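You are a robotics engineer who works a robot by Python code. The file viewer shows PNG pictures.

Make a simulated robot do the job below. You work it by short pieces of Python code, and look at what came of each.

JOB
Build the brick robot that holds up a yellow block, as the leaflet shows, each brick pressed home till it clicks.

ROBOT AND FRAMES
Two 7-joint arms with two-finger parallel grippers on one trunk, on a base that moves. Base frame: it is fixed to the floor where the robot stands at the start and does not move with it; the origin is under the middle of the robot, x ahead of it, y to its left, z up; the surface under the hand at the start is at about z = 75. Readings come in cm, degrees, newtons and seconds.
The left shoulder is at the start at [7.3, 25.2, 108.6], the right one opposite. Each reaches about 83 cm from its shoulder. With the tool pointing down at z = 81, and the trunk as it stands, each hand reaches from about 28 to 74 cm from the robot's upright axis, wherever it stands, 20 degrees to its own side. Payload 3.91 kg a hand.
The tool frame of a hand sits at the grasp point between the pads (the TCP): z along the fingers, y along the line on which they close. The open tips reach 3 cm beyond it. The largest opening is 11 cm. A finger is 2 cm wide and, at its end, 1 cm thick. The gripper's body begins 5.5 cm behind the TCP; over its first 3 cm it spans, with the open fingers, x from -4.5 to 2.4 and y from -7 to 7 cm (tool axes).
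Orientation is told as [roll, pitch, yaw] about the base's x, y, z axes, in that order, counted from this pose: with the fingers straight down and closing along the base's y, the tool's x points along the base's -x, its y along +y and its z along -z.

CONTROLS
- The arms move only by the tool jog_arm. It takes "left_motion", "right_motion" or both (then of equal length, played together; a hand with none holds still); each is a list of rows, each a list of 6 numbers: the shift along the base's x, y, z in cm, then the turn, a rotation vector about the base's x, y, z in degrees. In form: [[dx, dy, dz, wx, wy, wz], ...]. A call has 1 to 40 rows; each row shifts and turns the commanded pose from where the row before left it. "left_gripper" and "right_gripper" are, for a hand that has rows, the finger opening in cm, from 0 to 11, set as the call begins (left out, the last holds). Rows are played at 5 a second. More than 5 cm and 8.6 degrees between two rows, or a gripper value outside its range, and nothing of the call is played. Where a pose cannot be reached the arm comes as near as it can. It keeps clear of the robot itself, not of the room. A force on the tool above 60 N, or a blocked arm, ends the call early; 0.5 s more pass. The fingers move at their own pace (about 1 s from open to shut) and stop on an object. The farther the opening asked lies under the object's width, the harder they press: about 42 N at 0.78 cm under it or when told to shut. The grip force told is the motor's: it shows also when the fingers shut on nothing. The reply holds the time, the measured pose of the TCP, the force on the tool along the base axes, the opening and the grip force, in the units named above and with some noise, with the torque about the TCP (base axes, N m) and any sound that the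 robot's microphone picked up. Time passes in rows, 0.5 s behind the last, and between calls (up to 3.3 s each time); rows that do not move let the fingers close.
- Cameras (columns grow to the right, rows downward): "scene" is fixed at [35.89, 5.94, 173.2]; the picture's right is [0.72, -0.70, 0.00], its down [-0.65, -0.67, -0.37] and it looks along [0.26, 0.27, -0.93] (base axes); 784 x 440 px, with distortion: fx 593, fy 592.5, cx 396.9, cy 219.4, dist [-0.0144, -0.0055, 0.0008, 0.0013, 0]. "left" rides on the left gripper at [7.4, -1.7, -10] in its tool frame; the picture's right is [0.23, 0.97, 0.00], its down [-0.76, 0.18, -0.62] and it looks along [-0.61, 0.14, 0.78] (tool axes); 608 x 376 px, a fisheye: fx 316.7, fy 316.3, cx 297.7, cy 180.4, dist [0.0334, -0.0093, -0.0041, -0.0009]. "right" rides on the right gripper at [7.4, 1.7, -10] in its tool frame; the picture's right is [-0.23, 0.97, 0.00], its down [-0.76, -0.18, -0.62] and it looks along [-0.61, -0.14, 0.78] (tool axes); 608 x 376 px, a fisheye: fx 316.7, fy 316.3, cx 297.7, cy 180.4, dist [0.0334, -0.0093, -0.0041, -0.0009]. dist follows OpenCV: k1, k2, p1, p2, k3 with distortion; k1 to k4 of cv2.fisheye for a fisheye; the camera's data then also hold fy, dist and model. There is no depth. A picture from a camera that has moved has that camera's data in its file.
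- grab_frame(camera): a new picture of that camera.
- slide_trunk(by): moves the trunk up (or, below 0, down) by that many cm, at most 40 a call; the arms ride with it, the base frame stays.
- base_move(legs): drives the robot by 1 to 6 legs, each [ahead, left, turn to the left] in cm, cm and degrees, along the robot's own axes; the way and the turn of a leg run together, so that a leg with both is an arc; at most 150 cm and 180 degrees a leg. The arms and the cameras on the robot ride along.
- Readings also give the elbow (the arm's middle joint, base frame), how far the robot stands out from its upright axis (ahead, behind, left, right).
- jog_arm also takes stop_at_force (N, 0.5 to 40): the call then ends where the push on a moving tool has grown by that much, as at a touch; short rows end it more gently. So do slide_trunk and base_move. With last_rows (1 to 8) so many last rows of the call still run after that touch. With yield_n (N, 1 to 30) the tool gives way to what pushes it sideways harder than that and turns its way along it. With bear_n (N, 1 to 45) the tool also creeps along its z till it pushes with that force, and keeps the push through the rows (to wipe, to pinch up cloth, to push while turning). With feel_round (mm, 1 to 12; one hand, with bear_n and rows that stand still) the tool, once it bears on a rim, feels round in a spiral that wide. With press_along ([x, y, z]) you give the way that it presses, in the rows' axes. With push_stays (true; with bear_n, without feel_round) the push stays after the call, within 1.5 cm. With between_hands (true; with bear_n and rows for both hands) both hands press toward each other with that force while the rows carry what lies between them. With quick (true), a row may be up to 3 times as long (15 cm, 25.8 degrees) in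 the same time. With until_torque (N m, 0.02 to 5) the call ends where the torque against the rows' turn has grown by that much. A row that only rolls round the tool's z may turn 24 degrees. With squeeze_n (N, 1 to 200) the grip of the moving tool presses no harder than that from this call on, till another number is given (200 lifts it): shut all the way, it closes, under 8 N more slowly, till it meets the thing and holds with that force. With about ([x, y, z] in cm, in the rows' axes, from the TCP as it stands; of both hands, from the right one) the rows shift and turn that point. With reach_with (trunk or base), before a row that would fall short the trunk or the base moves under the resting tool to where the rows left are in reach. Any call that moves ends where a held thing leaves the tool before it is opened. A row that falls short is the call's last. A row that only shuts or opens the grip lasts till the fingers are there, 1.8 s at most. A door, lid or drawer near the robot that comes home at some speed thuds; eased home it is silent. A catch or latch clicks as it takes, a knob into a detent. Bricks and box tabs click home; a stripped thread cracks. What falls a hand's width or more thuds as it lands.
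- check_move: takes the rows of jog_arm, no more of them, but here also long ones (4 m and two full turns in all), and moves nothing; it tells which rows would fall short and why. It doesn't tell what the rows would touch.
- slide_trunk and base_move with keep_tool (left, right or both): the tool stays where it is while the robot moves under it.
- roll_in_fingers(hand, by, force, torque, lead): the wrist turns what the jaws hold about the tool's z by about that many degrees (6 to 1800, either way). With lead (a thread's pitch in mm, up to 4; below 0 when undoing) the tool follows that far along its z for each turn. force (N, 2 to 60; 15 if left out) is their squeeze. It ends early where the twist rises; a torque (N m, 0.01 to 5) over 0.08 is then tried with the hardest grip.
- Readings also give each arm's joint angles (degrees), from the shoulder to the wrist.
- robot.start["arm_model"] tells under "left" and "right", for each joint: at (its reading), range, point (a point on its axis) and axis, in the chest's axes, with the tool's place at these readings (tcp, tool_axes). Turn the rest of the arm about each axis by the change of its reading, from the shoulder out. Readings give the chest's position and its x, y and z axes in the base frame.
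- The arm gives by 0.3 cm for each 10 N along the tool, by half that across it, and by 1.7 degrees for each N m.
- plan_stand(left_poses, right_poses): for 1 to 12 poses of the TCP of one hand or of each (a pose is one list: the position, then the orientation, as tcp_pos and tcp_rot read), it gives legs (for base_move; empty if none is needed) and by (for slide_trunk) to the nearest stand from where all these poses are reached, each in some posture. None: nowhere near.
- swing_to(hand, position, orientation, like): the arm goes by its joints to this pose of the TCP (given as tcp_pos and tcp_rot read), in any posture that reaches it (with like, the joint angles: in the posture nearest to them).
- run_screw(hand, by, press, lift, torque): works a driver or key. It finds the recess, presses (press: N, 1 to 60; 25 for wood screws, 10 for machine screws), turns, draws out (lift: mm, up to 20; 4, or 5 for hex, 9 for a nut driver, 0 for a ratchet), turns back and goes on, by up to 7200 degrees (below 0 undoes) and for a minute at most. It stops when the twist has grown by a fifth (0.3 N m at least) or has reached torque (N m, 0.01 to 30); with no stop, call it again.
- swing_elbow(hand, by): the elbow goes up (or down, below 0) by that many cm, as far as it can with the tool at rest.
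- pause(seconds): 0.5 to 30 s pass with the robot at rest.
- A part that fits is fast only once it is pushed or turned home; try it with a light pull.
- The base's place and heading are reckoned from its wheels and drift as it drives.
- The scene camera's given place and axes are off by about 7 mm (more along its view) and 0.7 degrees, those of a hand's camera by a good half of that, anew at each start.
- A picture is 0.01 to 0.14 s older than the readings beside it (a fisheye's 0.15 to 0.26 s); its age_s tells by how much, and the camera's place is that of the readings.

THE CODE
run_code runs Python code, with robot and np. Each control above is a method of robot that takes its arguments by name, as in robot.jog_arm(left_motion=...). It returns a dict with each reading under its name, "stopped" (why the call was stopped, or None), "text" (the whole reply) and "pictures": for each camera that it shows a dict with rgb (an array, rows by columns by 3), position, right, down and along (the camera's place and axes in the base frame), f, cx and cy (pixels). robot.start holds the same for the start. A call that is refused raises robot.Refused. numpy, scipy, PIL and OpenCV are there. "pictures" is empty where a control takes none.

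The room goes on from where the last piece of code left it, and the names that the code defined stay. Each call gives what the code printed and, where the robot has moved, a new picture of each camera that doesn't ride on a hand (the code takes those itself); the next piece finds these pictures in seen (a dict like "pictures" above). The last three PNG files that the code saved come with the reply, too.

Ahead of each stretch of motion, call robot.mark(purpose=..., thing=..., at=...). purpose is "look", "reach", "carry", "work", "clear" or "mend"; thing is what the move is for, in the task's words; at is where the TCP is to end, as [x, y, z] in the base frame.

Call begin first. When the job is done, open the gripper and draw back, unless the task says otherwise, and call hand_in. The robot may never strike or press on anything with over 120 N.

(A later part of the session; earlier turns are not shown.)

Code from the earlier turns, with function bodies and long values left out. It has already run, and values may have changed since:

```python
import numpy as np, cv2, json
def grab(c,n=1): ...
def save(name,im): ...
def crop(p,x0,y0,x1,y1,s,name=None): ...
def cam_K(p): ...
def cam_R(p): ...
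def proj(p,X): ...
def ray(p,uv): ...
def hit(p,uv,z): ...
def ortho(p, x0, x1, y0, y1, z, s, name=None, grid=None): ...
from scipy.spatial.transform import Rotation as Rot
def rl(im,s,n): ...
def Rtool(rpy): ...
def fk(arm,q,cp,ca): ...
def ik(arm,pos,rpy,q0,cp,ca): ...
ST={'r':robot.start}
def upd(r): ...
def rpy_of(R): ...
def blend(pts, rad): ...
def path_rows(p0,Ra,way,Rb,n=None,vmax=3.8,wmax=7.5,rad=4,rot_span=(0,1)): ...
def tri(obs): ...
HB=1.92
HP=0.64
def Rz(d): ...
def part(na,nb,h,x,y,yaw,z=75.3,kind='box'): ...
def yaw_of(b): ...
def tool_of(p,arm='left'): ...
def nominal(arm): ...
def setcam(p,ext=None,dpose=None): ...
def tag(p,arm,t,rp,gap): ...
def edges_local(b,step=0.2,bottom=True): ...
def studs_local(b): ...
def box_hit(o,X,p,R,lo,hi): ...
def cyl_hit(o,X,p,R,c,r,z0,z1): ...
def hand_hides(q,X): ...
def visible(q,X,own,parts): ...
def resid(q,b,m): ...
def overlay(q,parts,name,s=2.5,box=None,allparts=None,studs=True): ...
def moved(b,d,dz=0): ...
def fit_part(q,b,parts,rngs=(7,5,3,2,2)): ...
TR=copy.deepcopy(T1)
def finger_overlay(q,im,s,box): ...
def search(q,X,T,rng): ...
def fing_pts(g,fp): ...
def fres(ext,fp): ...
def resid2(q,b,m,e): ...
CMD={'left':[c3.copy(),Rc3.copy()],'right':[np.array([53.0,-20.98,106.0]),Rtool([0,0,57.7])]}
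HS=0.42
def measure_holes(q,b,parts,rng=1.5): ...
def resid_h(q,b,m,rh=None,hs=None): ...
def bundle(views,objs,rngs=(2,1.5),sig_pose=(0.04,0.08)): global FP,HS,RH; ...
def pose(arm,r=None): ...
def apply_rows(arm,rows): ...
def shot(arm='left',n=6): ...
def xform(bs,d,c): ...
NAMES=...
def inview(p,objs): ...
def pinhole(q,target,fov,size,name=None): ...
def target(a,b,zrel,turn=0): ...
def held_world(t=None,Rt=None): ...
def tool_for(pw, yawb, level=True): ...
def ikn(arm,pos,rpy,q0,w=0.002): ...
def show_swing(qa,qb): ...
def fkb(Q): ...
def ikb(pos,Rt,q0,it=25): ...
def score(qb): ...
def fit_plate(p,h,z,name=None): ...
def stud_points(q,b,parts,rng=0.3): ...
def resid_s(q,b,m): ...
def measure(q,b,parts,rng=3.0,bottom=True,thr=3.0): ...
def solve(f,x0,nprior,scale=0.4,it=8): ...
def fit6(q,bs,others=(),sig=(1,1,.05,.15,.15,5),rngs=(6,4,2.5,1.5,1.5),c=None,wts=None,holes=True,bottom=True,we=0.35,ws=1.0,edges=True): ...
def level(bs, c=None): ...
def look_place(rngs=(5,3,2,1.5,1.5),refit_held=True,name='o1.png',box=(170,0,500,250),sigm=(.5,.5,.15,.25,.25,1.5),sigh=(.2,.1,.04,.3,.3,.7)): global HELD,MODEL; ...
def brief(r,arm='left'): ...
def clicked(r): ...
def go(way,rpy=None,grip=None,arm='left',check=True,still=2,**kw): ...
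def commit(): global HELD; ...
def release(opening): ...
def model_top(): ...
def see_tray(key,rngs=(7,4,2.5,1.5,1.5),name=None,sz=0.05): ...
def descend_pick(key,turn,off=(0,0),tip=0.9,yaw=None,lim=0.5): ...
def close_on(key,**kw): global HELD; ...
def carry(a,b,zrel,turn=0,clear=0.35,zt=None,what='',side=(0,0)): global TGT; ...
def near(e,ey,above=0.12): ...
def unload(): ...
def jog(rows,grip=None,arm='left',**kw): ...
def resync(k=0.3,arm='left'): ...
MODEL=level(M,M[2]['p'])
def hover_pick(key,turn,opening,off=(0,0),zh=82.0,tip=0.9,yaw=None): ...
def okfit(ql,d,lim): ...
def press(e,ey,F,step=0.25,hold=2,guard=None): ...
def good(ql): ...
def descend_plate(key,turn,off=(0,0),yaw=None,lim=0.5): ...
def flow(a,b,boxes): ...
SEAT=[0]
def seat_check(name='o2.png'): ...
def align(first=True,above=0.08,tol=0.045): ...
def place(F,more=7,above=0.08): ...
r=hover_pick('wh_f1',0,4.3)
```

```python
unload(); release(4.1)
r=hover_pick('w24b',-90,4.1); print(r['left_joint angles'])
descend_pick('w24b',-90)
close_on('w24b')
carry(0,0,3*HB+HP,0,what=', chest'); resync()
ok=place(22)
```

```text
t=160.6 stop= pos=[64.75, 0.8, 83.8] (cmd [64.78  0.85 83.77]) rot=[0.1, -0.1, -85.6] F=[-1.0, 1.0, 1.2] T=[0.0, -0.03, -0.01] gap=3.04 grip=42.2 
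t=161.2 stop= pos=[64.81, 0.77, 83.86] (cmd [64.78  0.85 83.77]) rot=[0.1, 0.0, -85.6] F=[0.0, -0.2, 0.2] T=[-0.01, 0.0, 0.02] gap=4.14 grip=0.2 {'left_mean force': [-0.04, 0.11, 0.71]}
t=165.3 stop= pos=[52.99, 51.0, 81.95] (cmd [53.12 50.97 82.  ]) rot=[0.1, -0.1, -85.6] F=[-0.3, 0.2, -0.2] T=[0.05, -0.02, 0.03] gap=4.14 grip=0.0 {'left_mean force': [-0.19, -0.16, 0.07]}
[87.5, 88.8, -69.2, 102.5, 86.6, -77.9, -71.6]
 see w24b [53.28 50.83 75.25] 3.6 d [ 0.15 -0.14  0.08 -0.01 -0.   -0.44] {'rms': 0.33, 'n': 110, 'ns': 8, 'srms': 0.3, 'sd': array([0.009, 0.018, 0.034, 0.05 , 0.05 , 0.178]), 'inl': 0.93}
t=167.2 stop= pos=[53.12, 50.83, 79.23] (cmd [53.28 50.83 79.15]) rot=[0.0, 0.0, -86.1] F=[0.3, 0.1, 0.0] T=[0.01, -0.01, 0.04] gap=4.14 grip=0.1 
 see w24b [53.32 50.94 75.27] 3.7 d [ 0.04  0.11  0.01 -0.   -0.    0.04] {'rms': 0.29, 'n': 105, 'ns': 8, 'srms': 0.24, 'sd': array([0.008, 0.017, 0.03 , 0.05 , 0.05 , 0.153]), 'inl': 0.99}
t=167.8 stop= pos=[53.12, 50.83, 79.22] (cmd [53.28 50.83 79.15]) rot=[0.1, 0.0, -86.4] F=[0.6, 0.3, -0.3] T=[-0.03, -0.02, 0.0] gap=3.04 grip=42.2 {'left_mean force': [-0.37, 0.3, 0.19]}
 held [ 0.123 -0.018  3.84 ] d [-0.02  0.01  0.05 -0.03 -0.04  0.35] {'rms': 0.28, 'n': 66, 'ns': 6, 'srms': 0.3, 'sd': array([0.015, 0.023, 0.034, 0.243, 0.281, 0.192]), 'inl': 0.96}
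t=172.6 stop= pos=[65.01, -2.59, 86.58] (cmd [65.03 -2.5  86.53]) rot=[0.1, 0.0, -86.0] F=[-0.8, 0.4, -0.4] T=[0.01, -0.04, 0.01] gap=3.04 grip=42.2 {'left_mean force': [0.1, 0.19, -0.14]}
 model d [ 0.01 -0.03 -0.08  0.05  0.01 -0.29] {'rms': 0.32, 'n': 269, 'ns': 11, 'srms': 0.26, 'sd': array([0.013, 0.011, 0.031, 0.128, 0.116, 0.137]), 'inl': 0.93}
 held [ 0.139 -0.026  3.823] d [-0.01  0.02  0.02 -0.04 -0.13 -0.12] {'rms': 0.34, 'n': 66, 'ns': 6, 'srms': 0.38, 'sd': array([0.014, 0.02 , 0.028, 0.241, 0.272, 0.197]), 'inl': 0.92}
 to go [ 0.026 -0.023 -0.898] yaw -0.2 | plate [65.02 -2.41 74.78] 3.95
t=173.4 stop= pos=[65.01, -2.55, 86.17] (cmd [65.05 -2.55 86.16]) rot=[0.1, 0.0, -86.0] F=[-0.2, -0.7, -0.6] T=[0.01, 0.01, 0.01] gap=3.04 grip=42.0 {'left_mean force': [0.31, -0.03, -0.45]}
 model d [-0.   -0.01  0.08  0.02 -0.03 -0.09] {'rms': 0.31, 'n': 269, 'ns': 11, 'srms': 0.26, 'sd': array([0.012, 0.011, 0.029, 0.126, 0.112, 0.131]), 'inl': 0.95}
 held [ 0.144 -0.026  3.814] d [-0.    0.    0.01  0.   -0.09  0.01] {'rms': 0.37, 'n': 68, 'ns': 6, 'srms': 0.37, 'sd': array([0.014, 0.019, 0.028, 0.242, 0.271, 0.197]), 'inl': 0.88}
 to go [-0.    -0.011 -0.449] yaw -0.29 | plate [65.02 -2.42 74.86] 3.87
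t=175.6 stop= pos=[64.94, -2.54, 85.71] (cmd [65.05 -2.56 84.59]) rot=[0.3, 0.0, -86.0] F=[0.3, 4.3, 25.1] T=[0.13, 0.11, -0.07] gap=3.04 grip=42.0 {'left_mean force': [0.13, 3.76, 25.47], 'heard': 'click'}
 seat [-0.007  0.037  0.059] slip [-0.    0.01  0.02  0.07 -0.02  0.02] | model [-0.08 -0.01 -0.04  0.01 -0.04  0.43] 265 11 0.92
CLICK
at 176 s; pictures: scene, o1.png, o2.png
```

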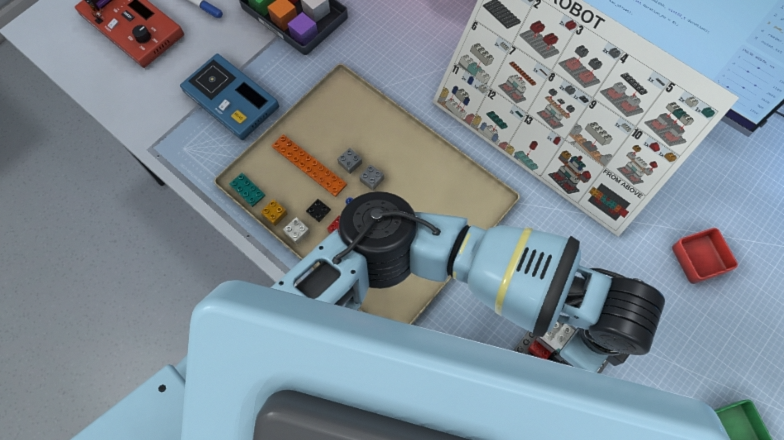

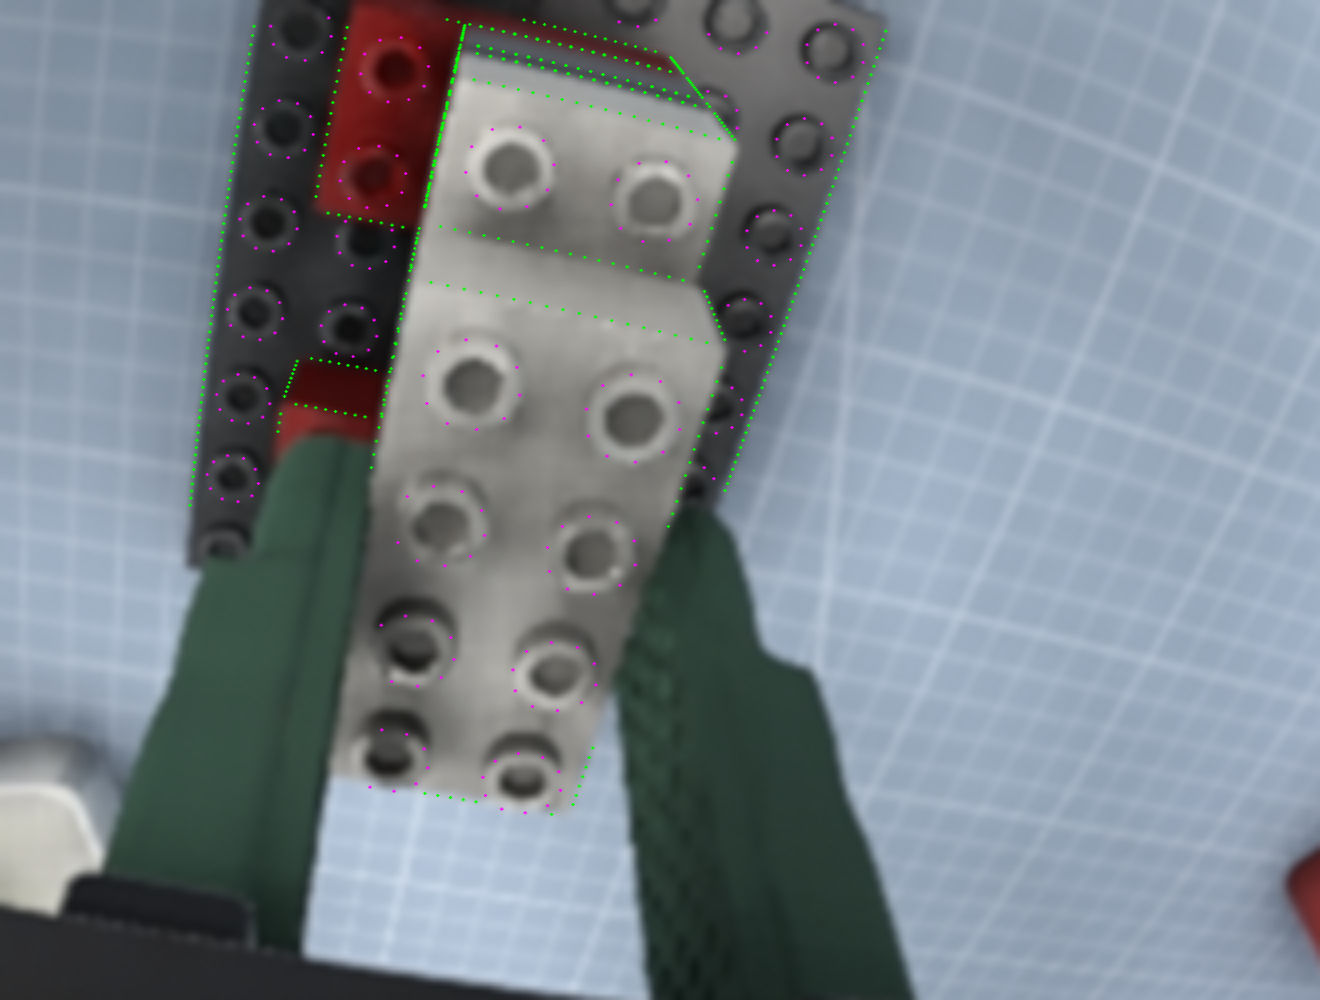

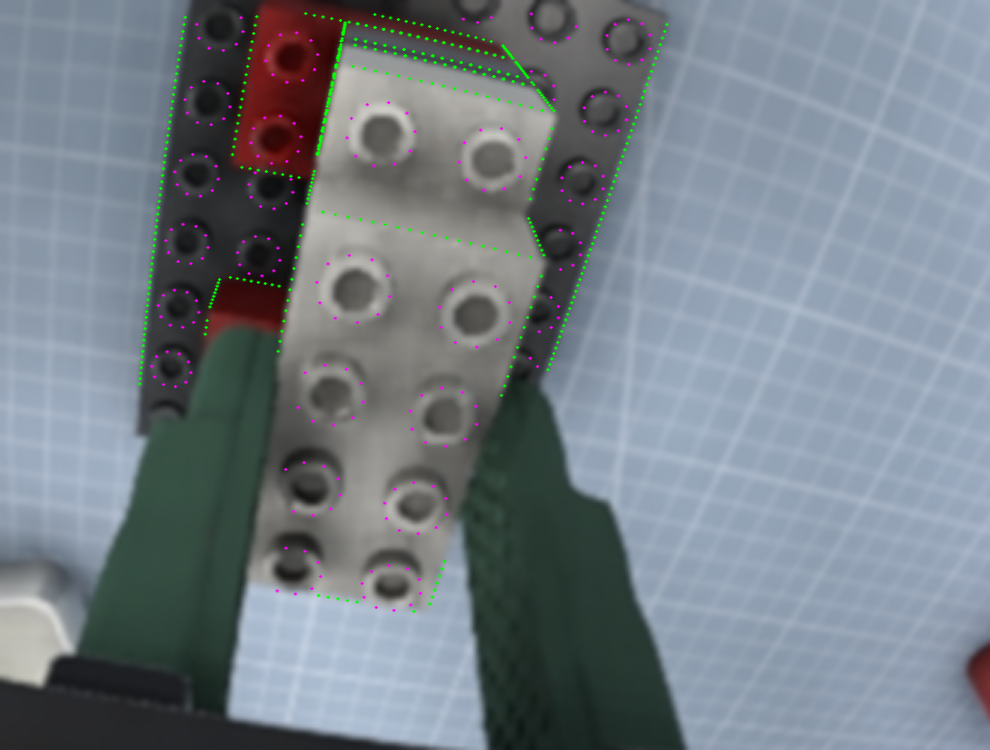

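```python
unload(); release(4.3)
TR['orange']['p'][0]+=0.25
r=hover_pick('orange',-90,4.3,zh=81.6,tip=0.2); print(r['left_joint angles'])
descend_plate('orange',-90)
close_on('orange')
carry(0,0,4*HB+HP,0,what=', arms'); resync()
e,ey,ql,P=look_place(rngs=(7,5,3,2,1.5,1.5),sigm=(.5,.5,.2,.25,.25,1.5))
```

```text
t=176.5 stop= pos=[64.96, -2.52, 85.73] (cmd [65.05 -2.56 85.87]) rot=[0.1, 0.0, -86.0] F=[0.9, 0.0, -1.6] T=[0.01, 0.0, -0.01] gap=3.04 grip=41.7 
t=177.1 stop= pos=[65.15, -2.53, 85.76] (cmd [65.05 -2.56 85.87]) rot=[0.1, 0.0, -85.9] F=[-0.4, 0.3, 1.3] T=[-0.01, -0.03, 0.01] gap=4.33 grip=0.1 {'left_mean force': [0.12, 0.0, -0.3]}
t=181.4 stop= pos=[58.71, 51.79, 81.47] (cmd [58.8  51.92 81.6 ]) rot=[-0.2, 0.0, -84.6] F=[0.3, 0.1, 0.2] T=[-0.02, -0.01, -0.02] gap=4.33 grip=0.0 {'left_mean force': [-0.12, 0.13, -0.24]}
[96.0, 78.8, -73.7, 89.3, 85.4, -81.9, -74.2]
 see orange [58.87 52.11 75.23] 5.3 d [ 0.06  0.19  0.06  0.   -0.   -0.25] {'rms': 0.15, 'n': 132, 'ns': 14, 'srms': 0.27, 'sd': array([0.008, 0.016, 0.031, 0.05 , 0.05 , 0.08 ]), 'inl': 0.99}
t=184.4 stop=stopped in row 11 (left hand): the force on the tool changed by as much as was asked; the commanded pose now l pos=[58.81, 52.21, 78.42] (cmd [58.81 52.21 78.42]) rot=[-0.2, 0.1, -84.6] F=[0.4, 0.5, 0.0] T=[0.04, -0.02, 0.0] gap=4.33 grip=0.0 
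 see orange [58.94 52.14 75.25] 5.1 d [ 0.07  0.03  0.02  0.   -0.   -0.11] {'rms': 0.15, 'n': 108, 'ns': 12, 'srms': 0.22, 'sd': array([0.008, 0.012, 0.025, 0.05 , 0.05 , 0.09 ]), 'inl': 1.0}
 floor at tool z 3.169
t=185.0 stop= pos=[58.82, 52.2, 78.43] (cmd [58.81 52.21 78.42]) rot=[-0.2, 0.0, -84.6] F=[-0.8, -0.5, 0.1] T=[0.02, 0.01, 0.02] gap=3.06 grip=41.8 {'left_mean force': [-0.16, 0.15, -0.18]}
 held [-0.1   -0.009  3.162] d [-0.01 -0.01  0.01 -0.08 -0.13  0.11] {'rms': 0.22, 'n': 61, 'ns': 11, 'srms': 0.25, 'sd': array([0.009, 0.013, 0.025, 0.239, 0.274, 0.102]), 'inl': 0.98}
t=189.5 stop= pos=[64.87, -2.52, 87.63] (cmd [65.02 -2.32 87.77]) rot=[0.5, -0.2, -86.4] F=[0.1, 0.3, -0.3] T=[0.0, -0.01, 0.01] gap=3.06 grip=42.1 {'left_mean force': [0.3, 0.43, -0.51]}
 model d [-0.04  0.08 -0.    0.07 -0.18  0.39] {'rms': 0.3, 'n': 135, 'ns': 9, 'srms': 0.23, 'sd': array([0.032, 0.034, 0.039, 0.215, 0.214, 0.152]), 'inl': 0.97}
 held [-0.083 -0.023  3.143] d [-0.02  0.02  0.02  0.18 -0.06 -0.03] {'rms': 0.31, 'n': 61, 'ns': 10, 'srms': 0.4, 'sd': array([0.009, 0.015, 0.025, 0.237, 0.281, 0.108]), 'inl': 0.91}
 to go [ 0.015  0.127 -0.768] yaw 0.46 | plate [64.98 -2.34 74.86] 4.26
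at 190 s; pictures: scene, o2.png, o1.png
```

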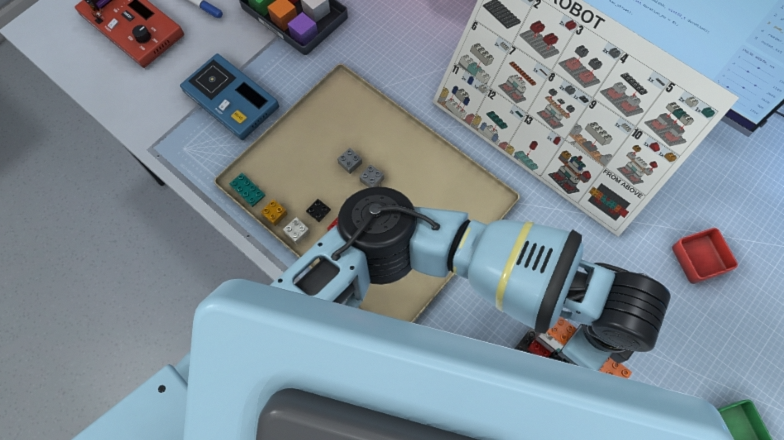

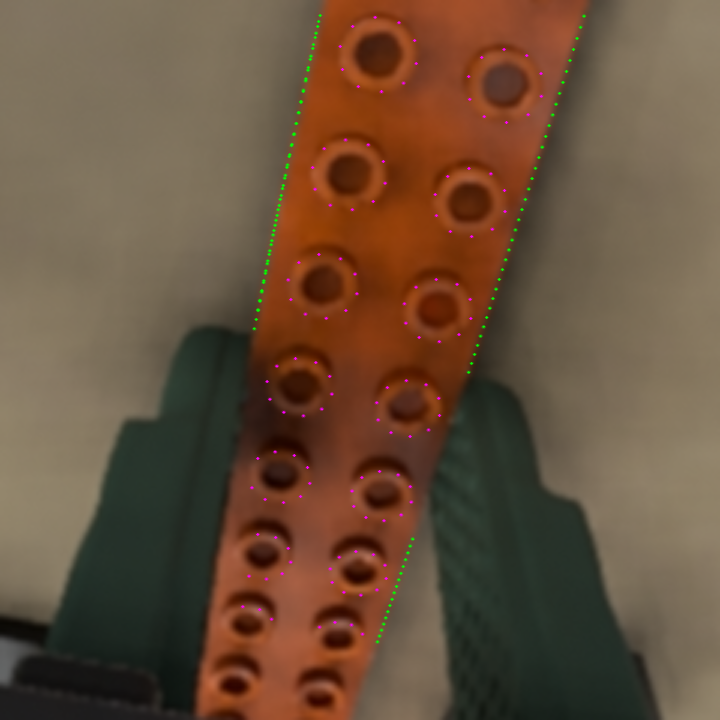

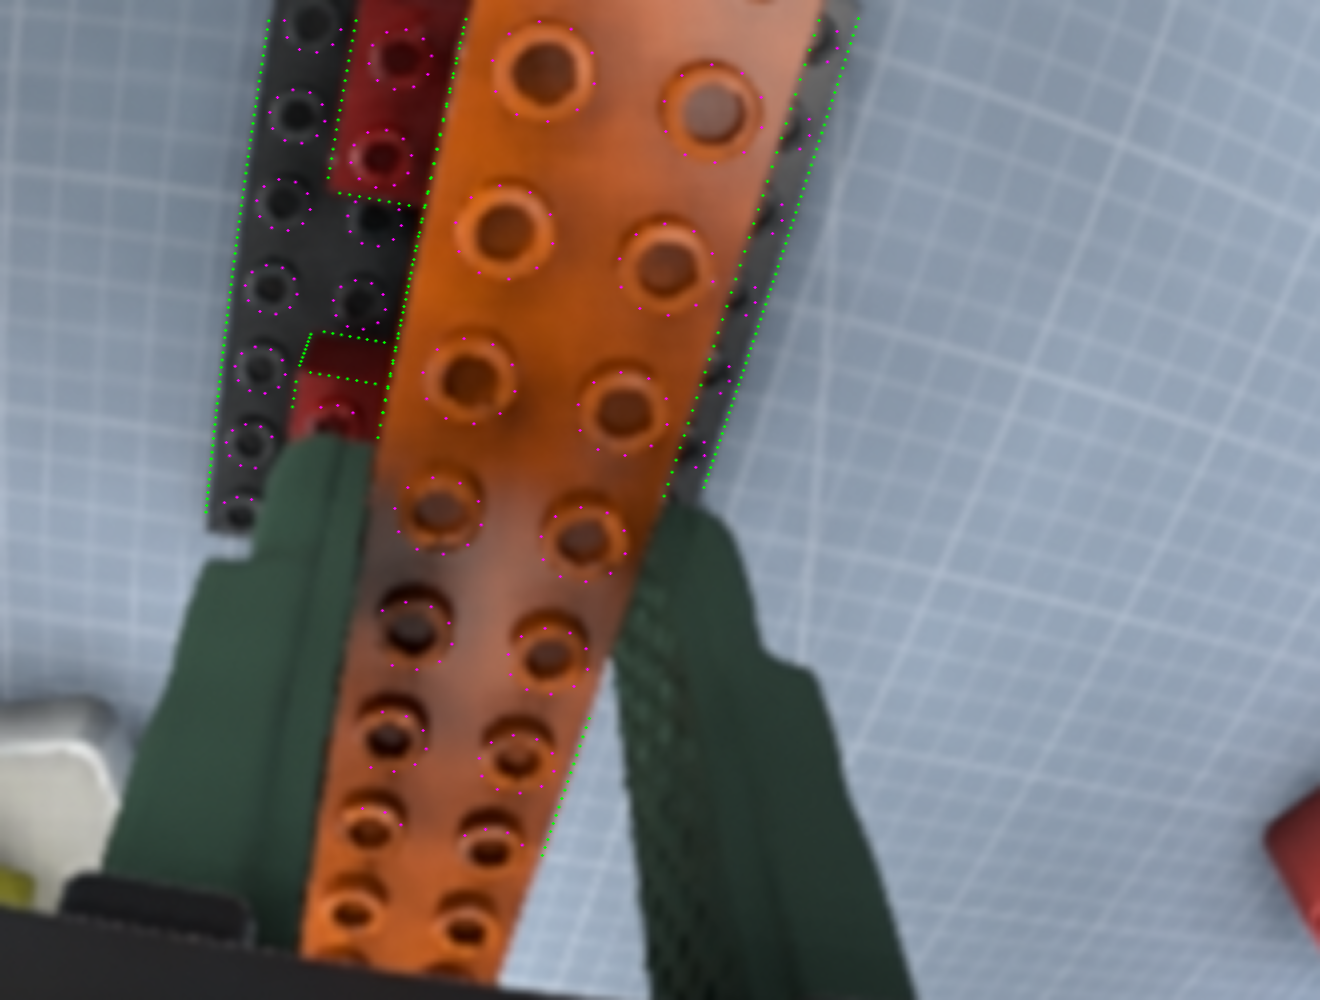

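```python
print(rpy_of(CMD['left'][1]))
r=ST['r']; CMD['left'][1]=Rot.from_rotvec(0.5*Rot.from_matrix(Rtool(r['left_tcp_rot'])@CMD['left'][1].T).as_rotvec()).as_matrix()@CMD['left'][1]
def near(e,ey,above=0.12):
    t,Rt=pose('left'); hb=held_world(); R2=Rtool([0,0,rpy_of(Rt)[2]+ey]); t2=hb['p']+e+[0,0,HS+above]-R2@HELD['p']
    return go([t2],R2,vmax=0.5,check=False)
ok=place(22)
```

```text
[  0.14994249  -0.060143   -86.29048516]
 model d [ 0.04 -0.    0.    0.07 -0.2  -0.04] {'rms': 0.32, 'n': 135, 'ns': 9, 'srms': 0.25, 'sd': array([0.033, 0.034, 0.039, 0.216, 0.218, 0.155]), 'inl': 0.96}
 held [-0.074 -0.024  3.131] d [-0.    0.01  0.01  0.14 -0.05  0.02] {'rms': 0.3, 'n': 62, 'ns': 10, 'srms': 0.4, 'sd': array([0.009, 0.015, 0.025, 0.237, 0.28 , 0.107]), 'inl': 0.91}
 to go [ 0.044  0.116 -0.776] yaw 0.46 | plate [65.02 -2.34 74.86] 4.22
t=190.4 stop= pos=[65.07, -2.33, 87.51] (cmd [65.04 -2.27 87.47]) rot=[0.0, 0.1, -85.8] F=[-1.0, -0.1, 0.0] T=[0.0, -0.03, -0.02] gap=3.06 grip=42.1 {'left_mean force': [0.47, -0.05, -0.07]}
 model d [-0.08 -0.03 -0.1   0.03 -0.17  0.49] {'rms': 0.35, 'n': 133, 'ns': 9, 'srms': 0.29, 'sd': array([0.032, 0.036, 0.039, 0.218, 0.215, 0.161]), 'inl': 0.95}
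 held [-0.08  -0.017  3.148] d [ 0.01 -0.01 -0.02 -0.02 -0.05 -0.07] {'rms': 0.63, 'n': 59, 'ns': 10, 'srms': 0.42, 'sd': array([0.01 , 0.015, 0.026, 0.245, 0.281, 0.116]), 'inl': 0.73}
 to go [-0.083 -0.026 -0.601] yaw 0.56 | plate [64.94 -2.38 74.76] 4.71
t=191.1 stop= pos=[64.95, -2.26, 87.49] (cmd [64.97 -2.29 87.47]) rot=[0.0, 0.1, -85.8] F=[-0.1, -0.4, -0.5] T=[0.01, 0.04, 0.0] gap=3.06 grip=42.0 {'left_mean force': [0.21, -0.18, -0.18]}
 model d [ 0.01 -0.1   0.06  0.04 -0.17 -0.08] {'rms': 0.3, 'n': 134, 'ns': 8, 'srms': 0.28, 'sd': array([0.032, 0.036, 0.039, 0.221, 0.21 , 0.15 ]), 'inl': 0.96}
 held [-0.068 -0.027  3.126] d [-0.01  0.01  0.02  0.13 -0.03  0.09] {'rms': 0.31, 'n': 63, 'ns': 10, 'srms': 0.39, 'sd': array([0.009, 0.015, 0.025, 0.235, 0.28 , 0.106]), 'inl': 0.95}
 to go [ 0.001 -0.12  -0.558] yaw -0.0 | plate [64.95 -2.48 74.82] 4.63
t=191.8 stop= pos=[65.1, -2.37, 87.39] (cmd [64.97 -2.39 87.47]) rot=[0.0, 0.1, -85.8] F=[-0.2, 0.3, 0.1] T=[-0.02, 0.0, -0.02] gap=3.06 grip=41.7 {'left_mean force': [0.31, 0.01, -0.05]}
 model d [ 0.    0.07  0.03  0.02 -0.17 -0.04] {'rms': 0.34, 'n': 131, 'ns': 9, 'srms': 0.32, 'sd': array([0.034, 0.035, 0.039, 0.221, 0.222, 0.166]), 'inl': 0.93}
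 held [-0.066 -0.025  3.126] d [ 0.    0.    0.    0.06 -0.03 -0.01] {'rms': 0.26, 'n': 63, 'ns': 10, 'srms': 0.41, 'sd': array([0.009, 0.015, 0.025, 0.235, 0.279, 0.104]), 'inl': 0.94}
 to go [ 0.002  0.039 -0.529] yaw -0.03 | plate [64.95 -2.41 74.85] 4.58
t=194.0 stop= pos=[64.96, -2.51, 87.01] (cmd [64.97 -2.37 85.81]) rot=[0.4, -0.1, -85.7] F=[-1.7, 0.6, 23.0] T=[0.06, 0.05, -0.02] gap=3.06 grip=42.4 {'left_mean force': [0.04, 0.75, 22.95], 'heard': 'click'}
 seat [0.002 0.069 0.137] slip [-0.01  0.02  0.04  0.12  0.   -0.01] | model [-0.   -0.21 -0.02  0.04 -0.22 -0.14] 133 8 0.95
CLICK
at 194 s; pictures: scene, o1.png, o2.png
```

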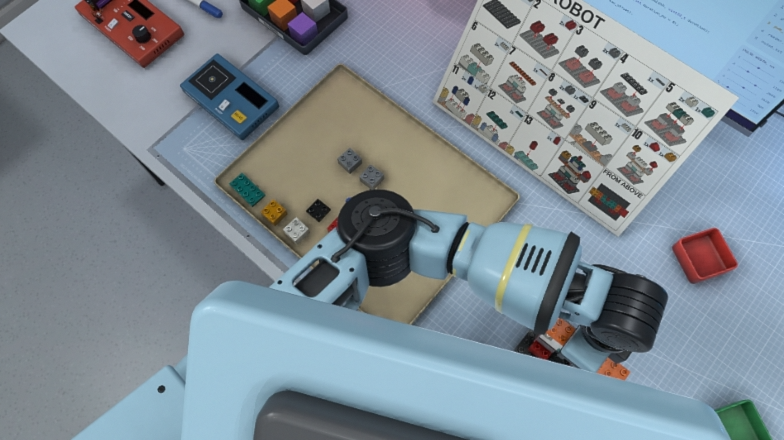

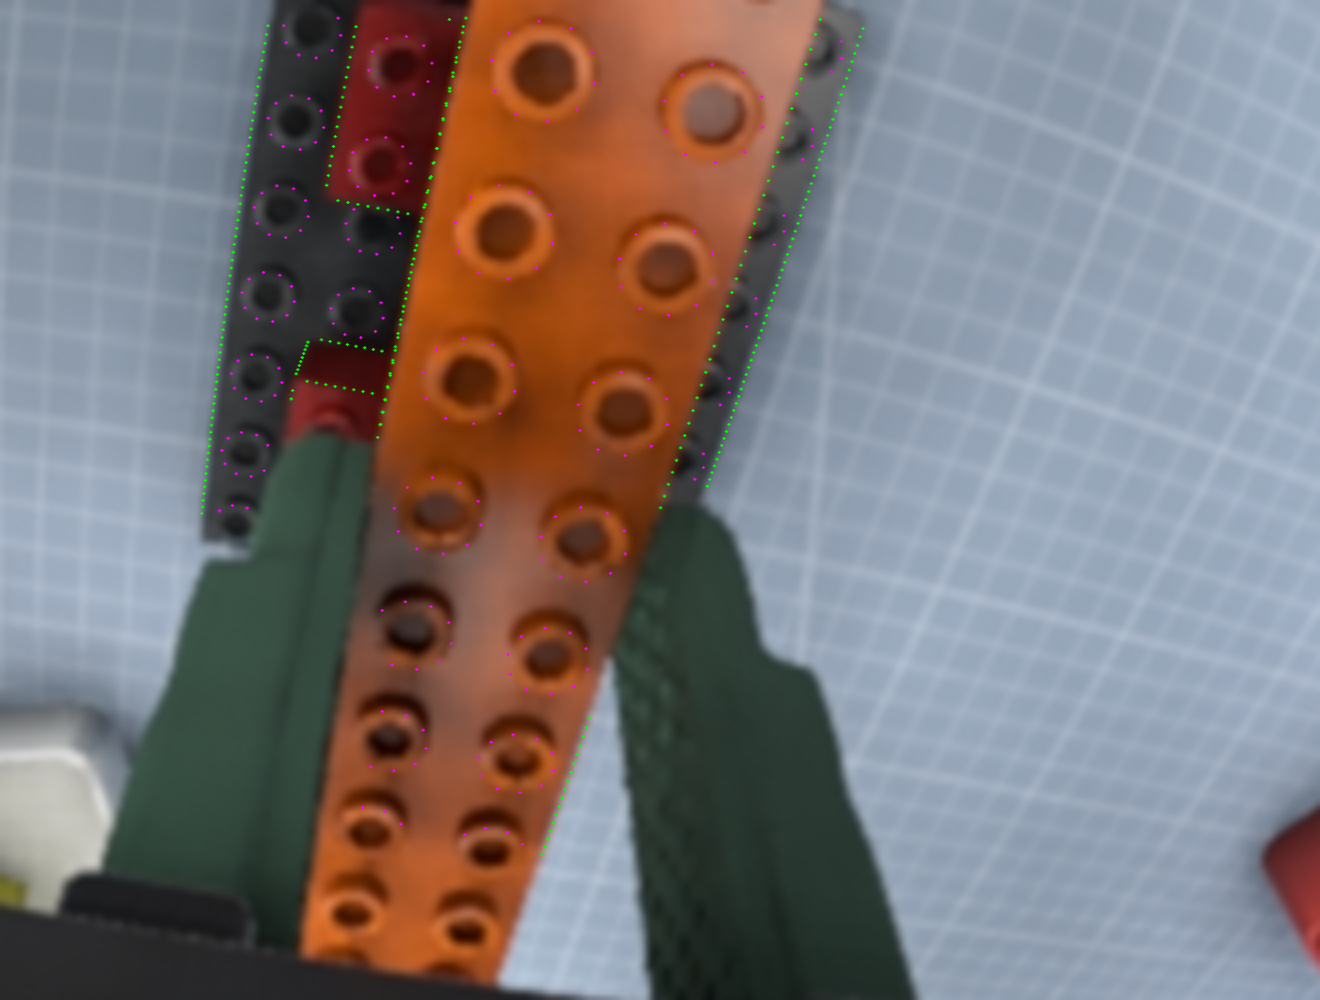

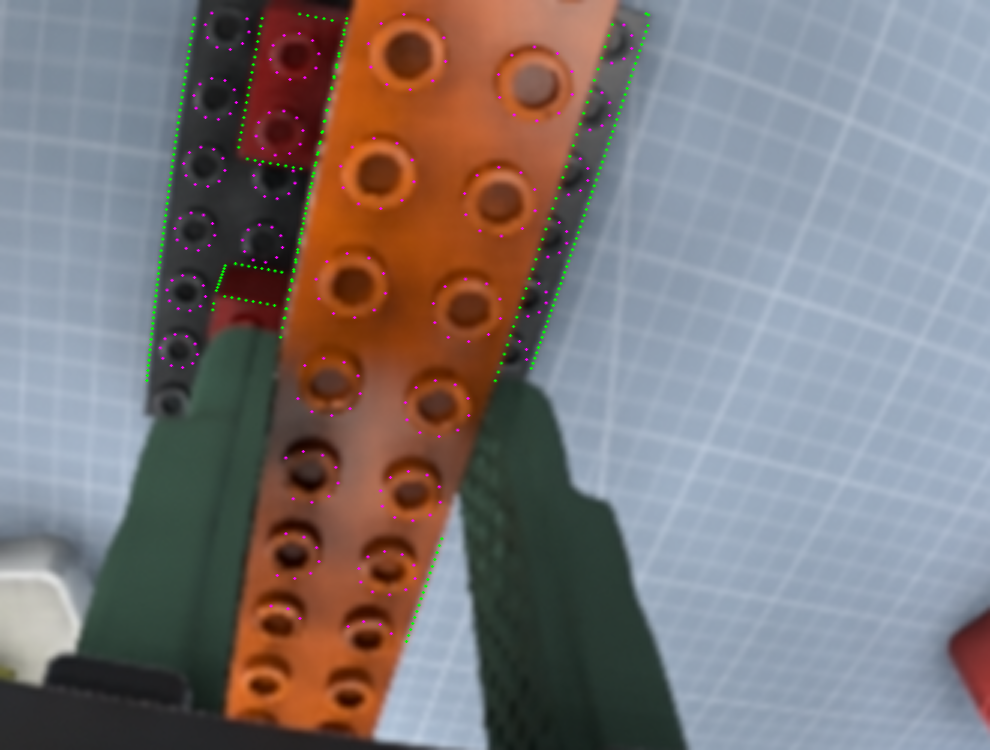

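```python
unload(); release(4.2)
TR['blk22']['p'][:2]+=[0.1,-0.05]
r=hover_pick('blk22',-90,4.2,zh=81.8,tip=0.2); print(r['left_joint angles'])
descend_plate('blk22',-90)
close_on('blk22')
carry(0,0,4*HB+2*HP,0,what=', neck'); resync(0.5)
e,ey,ql,P=look_place(rngs=(7,5,3,2,1.5,1.5),sigm=(.5,.5,.2,.25,.25,1.5))
q=setcam(P); hb=held_world(); pw,_=target(*TGT); n=len(MODEL)
for nm,w in (('orange',[0]*(n-1)+[1]),('lower',[1]*(n-1)+[0])):
    M,d,ql=fit6(q,MODEL,[hb],sig=(.5,.5,.3,.3,.3,1.5),rngs=(3,1.5,1.5),c=pw,wts=w); print(nm,d.round(3),ql)
```

```text
t=194.8 stop= pos=[65.11, -2.3, 87.0] (cmd [64.97 -2.37 86.99]) rot=[0.2, -0.1, -85.9] F=[-0.2, 0.7, -0.2] T=[-0.09, -0.06, -0.01] gap=3.06 grip=42.1 
t=195.3 stop= pos=[65.06, -2.33, 87.0] (cmd [64.97 -2.37 86.99]) rot=[0.3, -0.1, -85.8] F=[0.5, 0.2, -0.5] T=[0.0, -0.05, 0.0] gap=4.15 grip=0.0 {'left_mean force': [0.2, -0.24, -0.08]}
t=199.2 stop= pos=[53.99, 44.07, 81.89] (cmd [54.03 44.07 81.8 ]) rot=[0.1, -0.1, -84.4] F=[-0.6, -0.3, 0.6] T=[0.03, 0.0, 0.01] gap=4.15 grip=0.1 {'left_mean force': [0.35, 0.21, 0.0]}
[94.8, 84.2, -75.1, 110.5, 83.6, -80.4, -57.7]
 see blk22 [54.07 44.12 75.15] 5.2 d [ 0.04  0.05 -0.02  0.    0.   -0.54] {'rms': 0.19, 'n': 54, 'ns': 2, 'srms': 0.78, 'sd': array([0.02 , 0.04 , 0.078, 0.05 , 0.05 , 0.686]), 'inl': 0.97}
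t=202.0 stop=stopped in row 9 (left hand): the force on the tool changed by as much as was asked; the commanded pose now li pos=[54.07, 44.02, 78.47] (cmd [54.07 44.02 78.47]) rot=[0.1, -0.1, -84.8] F=[0.2, -0.4, 1.2] T=[0.0, 0.01, -0.04] gap=4.15 grip=0.0 
 see blk22 [54.12 43.96 75.19] 5.1 d [ 0.06 -0.15  0.03 -0.   -0.   -0.11] {'rms': 0.13, 'n': 57, 'ns': 4, 'srms': 0.55, 'sd': array([0.022, 0.051, 0.082, 0.05 , 0.05 , 0.618]), 'inl': 0.95}
 floor at tool z 3.283
t=202.5 stop= pos=[54.09, 44.1, 78.42] (cmd [54.07 44.02 78.47]) rot=[0.0, -0.1, -84.8] F=[-0.2, 0.5, 0.4] T=[-0.02, 0.02, 0.01] gap=3.07 grip=42.2 {'left_mean force': [-0.18, 0.0, 0.47]}
 held [-0.058 -0.01   3.274] d [-0.01 -0.    0.01 -0.   -0.02 -0.16] {'rms': 0.15, 'n': 32, 'ns': 4, 'srms': 0.43, 'sd': array([0.02 , 0.038, 0.062, 0.289, 0.296, 0.676]), 'inl': 0.93}
t=206.6 stop= pos=[64.84, -2.13, 88.36] (cmd [64.96 -2.36 88.51]) rot=[0.0, 0.2, -85.5] F=[0.3, 0.2, 1.0] T=[0.0, -0.01, 0.03] gap=3.07 grip=42.0 {'left_mean force': [0.19, 0.39, 0.03]}
 model d [ 0.09 -0.05  0.02  0.1  -0.1  -0.16] {'rms': 0.43, 'n': 304, 'ns': 14, 'srms': 0.28, 'sd': array([0.008, 0.012, 0.029, 0.103, 0.066, 0.088]), 'inl': 0.87}
 held [-0.066 -0.05   3.271] d [-0.04 -0.01  0.    0.01  0.    0.03] {'rms': 0.23, 'n': 37, 'ns': 1, 'srms': 0.54, 'sd': array([0.032, 0.027, 0.038, 0.293, 0.298, 0.583]), 'inl': 0.95}
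 to go [ 0.193 -0.161 -0.698] yaw -0.07 | plate [65.05 -2.47 74.87] 4.42
orange [-0.013  0.027  0.07   0.163  0.029 -0.079] {'rms': 0.36, 'n': 61, 'ns': 7, 'srms': 0.35, 'sd': array([0.013, 0.021, 0.049, 0.253, 0.287, 0.118]), 'inl': 0.92}
lower [-0.042 -0.036 -0.103  0.101 -0.434  0.034] {'rms': 0.27, 'n': 242, 'ns': 8, 'srms': 0.25, 'sd': array([0.017, 0.041, 0.043, 0.259, 0.124, 0.147]), 'inl': 0.97}
at 207 s; pictures: scene, o2.png, o1.png
```

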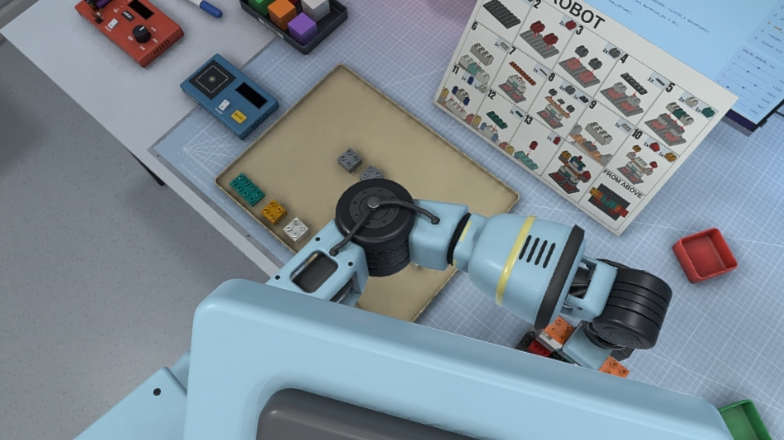

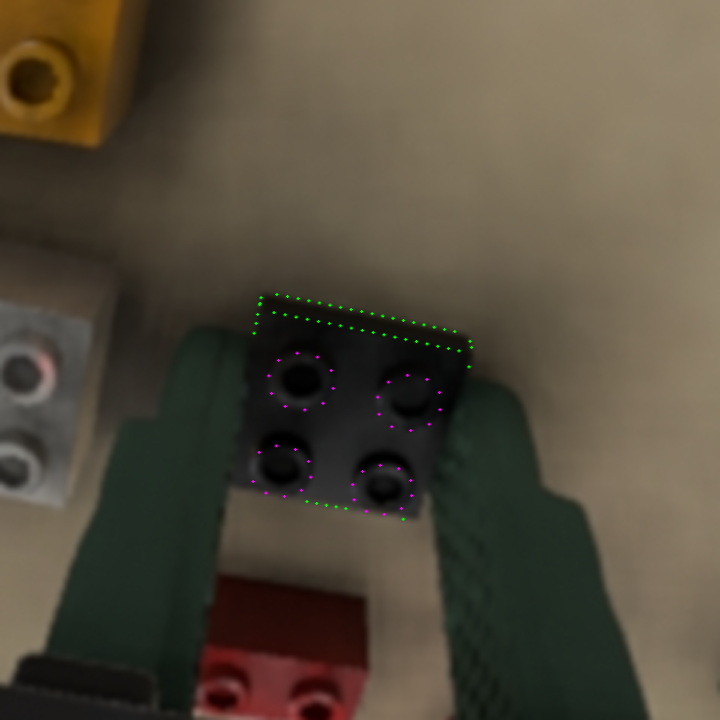

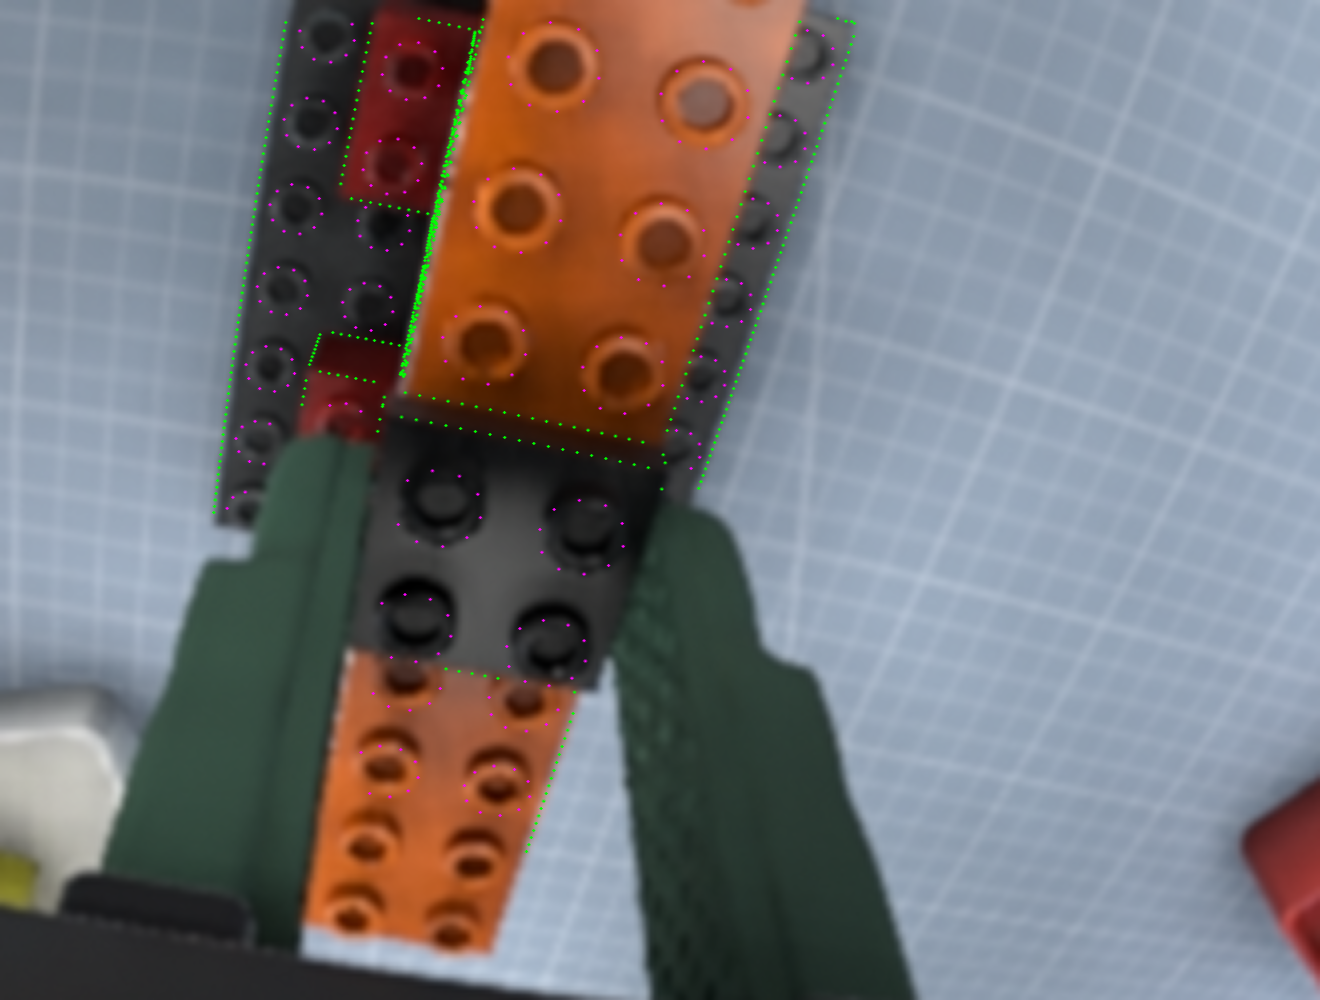

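```python
def mweights():
    z=TGT[2]; return [1.0 if (b.get('loc',(0,0,-0.64))[2]+b['h']>z-2.0) else 0.3 for b in MODEL]
OCC=[]
def look_place(rngs=(5,3,2,1.5,1.5),refit_held=True,name='o1.png',box=(170,0,500,250),sigm=(.5,.5,.1,.25,.25,1.5)):
    global MODEL,HELD
    p=shot(n=6); q=setcam(p); hb=held_world(); pw,Rw=target(*TGT)
    M,d,ql=fit6(q,MODEL,[hb]+OCC,sig=sigm,rngs=rngs,c=pw,wts=mweights()); print(' model d',d.round(2),ql)
    MODEL=level(M,pw+d[:3])
    sigh=(.2,.1,.012 if HELD['h']<1 else 0.025,.15,.15,.4 if HELD['kind']!='round' else .05)
    (hb,),dh,qh=fit6(q,[hb],M,sig=sigh,rngs=(3,2,1.5,1.5))
    if qh['n']+4*qh['ns']>=14: HELD['p']=q['Rt'].T@(hb['p']-q['tcp']); HELD['R']=q['Rt'].T@hb['R']
    print(' held',HELD['p'].round(3),'d',dh.round(2),qh)
    pw,Rw=target(*TGT); e=pw-hb['p']; ey=(yaw_of(dict(R=Rw))-yaw_of(hb)+180)%360-180
    print(' to go',e.round(3),'yaw',round(ey,2),'| plate',MODEL[0]['p'].round(2),round(yaw_of(MODEL[0]),2))
    if name: overlay(q,M+[hb],name,4,box,allparts=M+[hb]+OCC)
    return e,ey,ql,p
def seat_check(name='o2.png'):
    p=shot(); p['tcp'],p['Rt']=p['read']; q=setcam(p); pw,Rw=target(*TGT); hb=held_world(*p['read'])
    M,d,ql=fit6(q,MODEL,[hb]+OCC,sig=(.5,.5,.2,.3,.3,1.5),rngs=(5,3,1.5,1.5),c=pw,wts=mweights())
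    (h2,),dh,qh=fit6(q,[hb],[],sig=(.1,.1,.02,.3,.3,.7 if HELD['kind']!='round' else .05),rngs=(3,1.5,1.5)); B=M[0]
    rel=B['R'].T@(h2['p']-B['p'])-[TGT[0],TGT[1],B['h']+TGT[2]]
    v=B['R'].T@(q['position']-(h2['p']+[0,0,h2['h']*0.7])); v/=v[2]
    print(' seat',rel.round(3),'if home',(rel-v*rel[2]).round(3),'if on studs',(rel-v*(rel[2]-0.45)).round(3),'slip',dh.round(2),'| model',d.round(2),ql['n'],ql['ns'],ql['inl'])
    SEAT[0]=rel-v*(rel[2]-0.45) if rel[2]>0.33 else rel
    if name: overlay(q,M+[h2],name,3,(170,0,500,250),allparts=M+[h2]+OCC)
    return M
HELD['p']=np.array([-0.015,-0.04,3.18])
ok=place(13)
```

```text
model d [-0.01  0.02  0.05  0.11 -0.08 -0.06] {'rms': 0.27, 'n': 300, 'ns': 14, 'srms': 0.24, 'sd': array([0.011, 0.017, 0.039, 0.177, 0.128, 0.111]), 'inl': 0.96}
 held [-0.016 -0.052  3.18 ] d [-0.01 -0.   -0.    0.01  0.    0.03] {'rms': 0.25, 'n': 37, 'ns': 1, 'srms': 0.46, 'sd': array([0.029, 0.019, 0.012, 0.149, 0.15 , 0.375]), 'inl': 0.92}
 to go [ 0.19  -0.191 -0.737] yaw -0.16 | plate [65.04 -2.45 74.92] 4.36
t=207.7 stop= pos=[65.11, -2.34, 88.21] (cmd [65.09 -2.43 88.22]) rot=[0.0, 0.1, -85.3] F=[0.5, -0.1, -0.1] T=[0.01, 0.0, -0.02] gap=3.07 grip=42.4 {'left_mean force': [-0.43, -0.01, 0.08]}
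 model d [-0.03  0.08  0.05  0.   -0.12 -0.03] {'rms': 0.18, 'n': 291, 'ns': 16, 'srms': 0.26, 'sd': array([0.008, 0.015, 0.033, 0.164, 0.119, 0.102]), 'inl': 0.98}
 held [-0.014 -0.078  3.18 ] d [-0.03 -0.   -0.    0.01  0.    0.07] {'rms': 0.36, 'n': 36, 'ns': 0, 'srms': 0, 'sd': array([0.035, 0.021, 0.012, 0.149, 0.15 , 0.385]), 'inl': 0.89}
 to go [-0.005  0.08  -0.469] yaw -0.27 | plate [65.01 -2.37 74.97] 4.33
t=208.4 stop= pos=[65.1, -2.33, 88.21] (cmd [65.08 -2.36 88.22]) rot=[0.0, 0.1, -85.3] F=[0.1, 0.2, 0.3] T=[-0.02, -0.02, -0.01] gap=3.07 grip=42.2 {'left_mean force': [0.3, 0.28, -0.24]}
 model d [ 0.    0.    0.    0.05 -0.12  0.04] {'rms': 0.18, 'n': 289, 'ns': 16, 'srms': 0.25, 'sd': array([0.009, 0.016, 0.034, 0.173, 0.122, 0.11 ]), 'inl': 0.98}
 held [-0.018 -0.081  3.18 ] d [-0.   -0.    0.    0.    0.    0.04] {'rms': 0.41, 'n': 36, 'ns': 0, 'srms': 0, 'sd': array([0.034, 0.022, 0.012, 0.149, 0.15 , 0.385]), 'inl': 0.92}
 to go [ 0.006  0.02  -0.464] yaw -0.26 | plate [65.01 -2.37 74.97] 4.38
t=210.2 stop= pos=[65.18, -2.41, 87.61] (cmd [65.09 -2.35 87.09]) rot=[0.2, 0.1, -85.4] F=[-0.7, 1.5, 11.4] T=[0.04, -0.01, -0.04] gap=3.07 grip=41.6 {'left_mean force': [-0.7, 1.14, 11.25], 'heard': 'click'}
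 seat [-0.039 -0.044 -0.065] if home [-0.047 -0.006  0.   ] if on studs [-0.105  0.261  0.45 ] slip [ 0.01  0.01  0.   -0.01  0.01  0.16] | model [ 0.15 -0.01 -0.08  0.15 -0.07  0.27] 293 16 0.98
CLICK
at 210 s; pictures: scene, o1.png, o2.png
```

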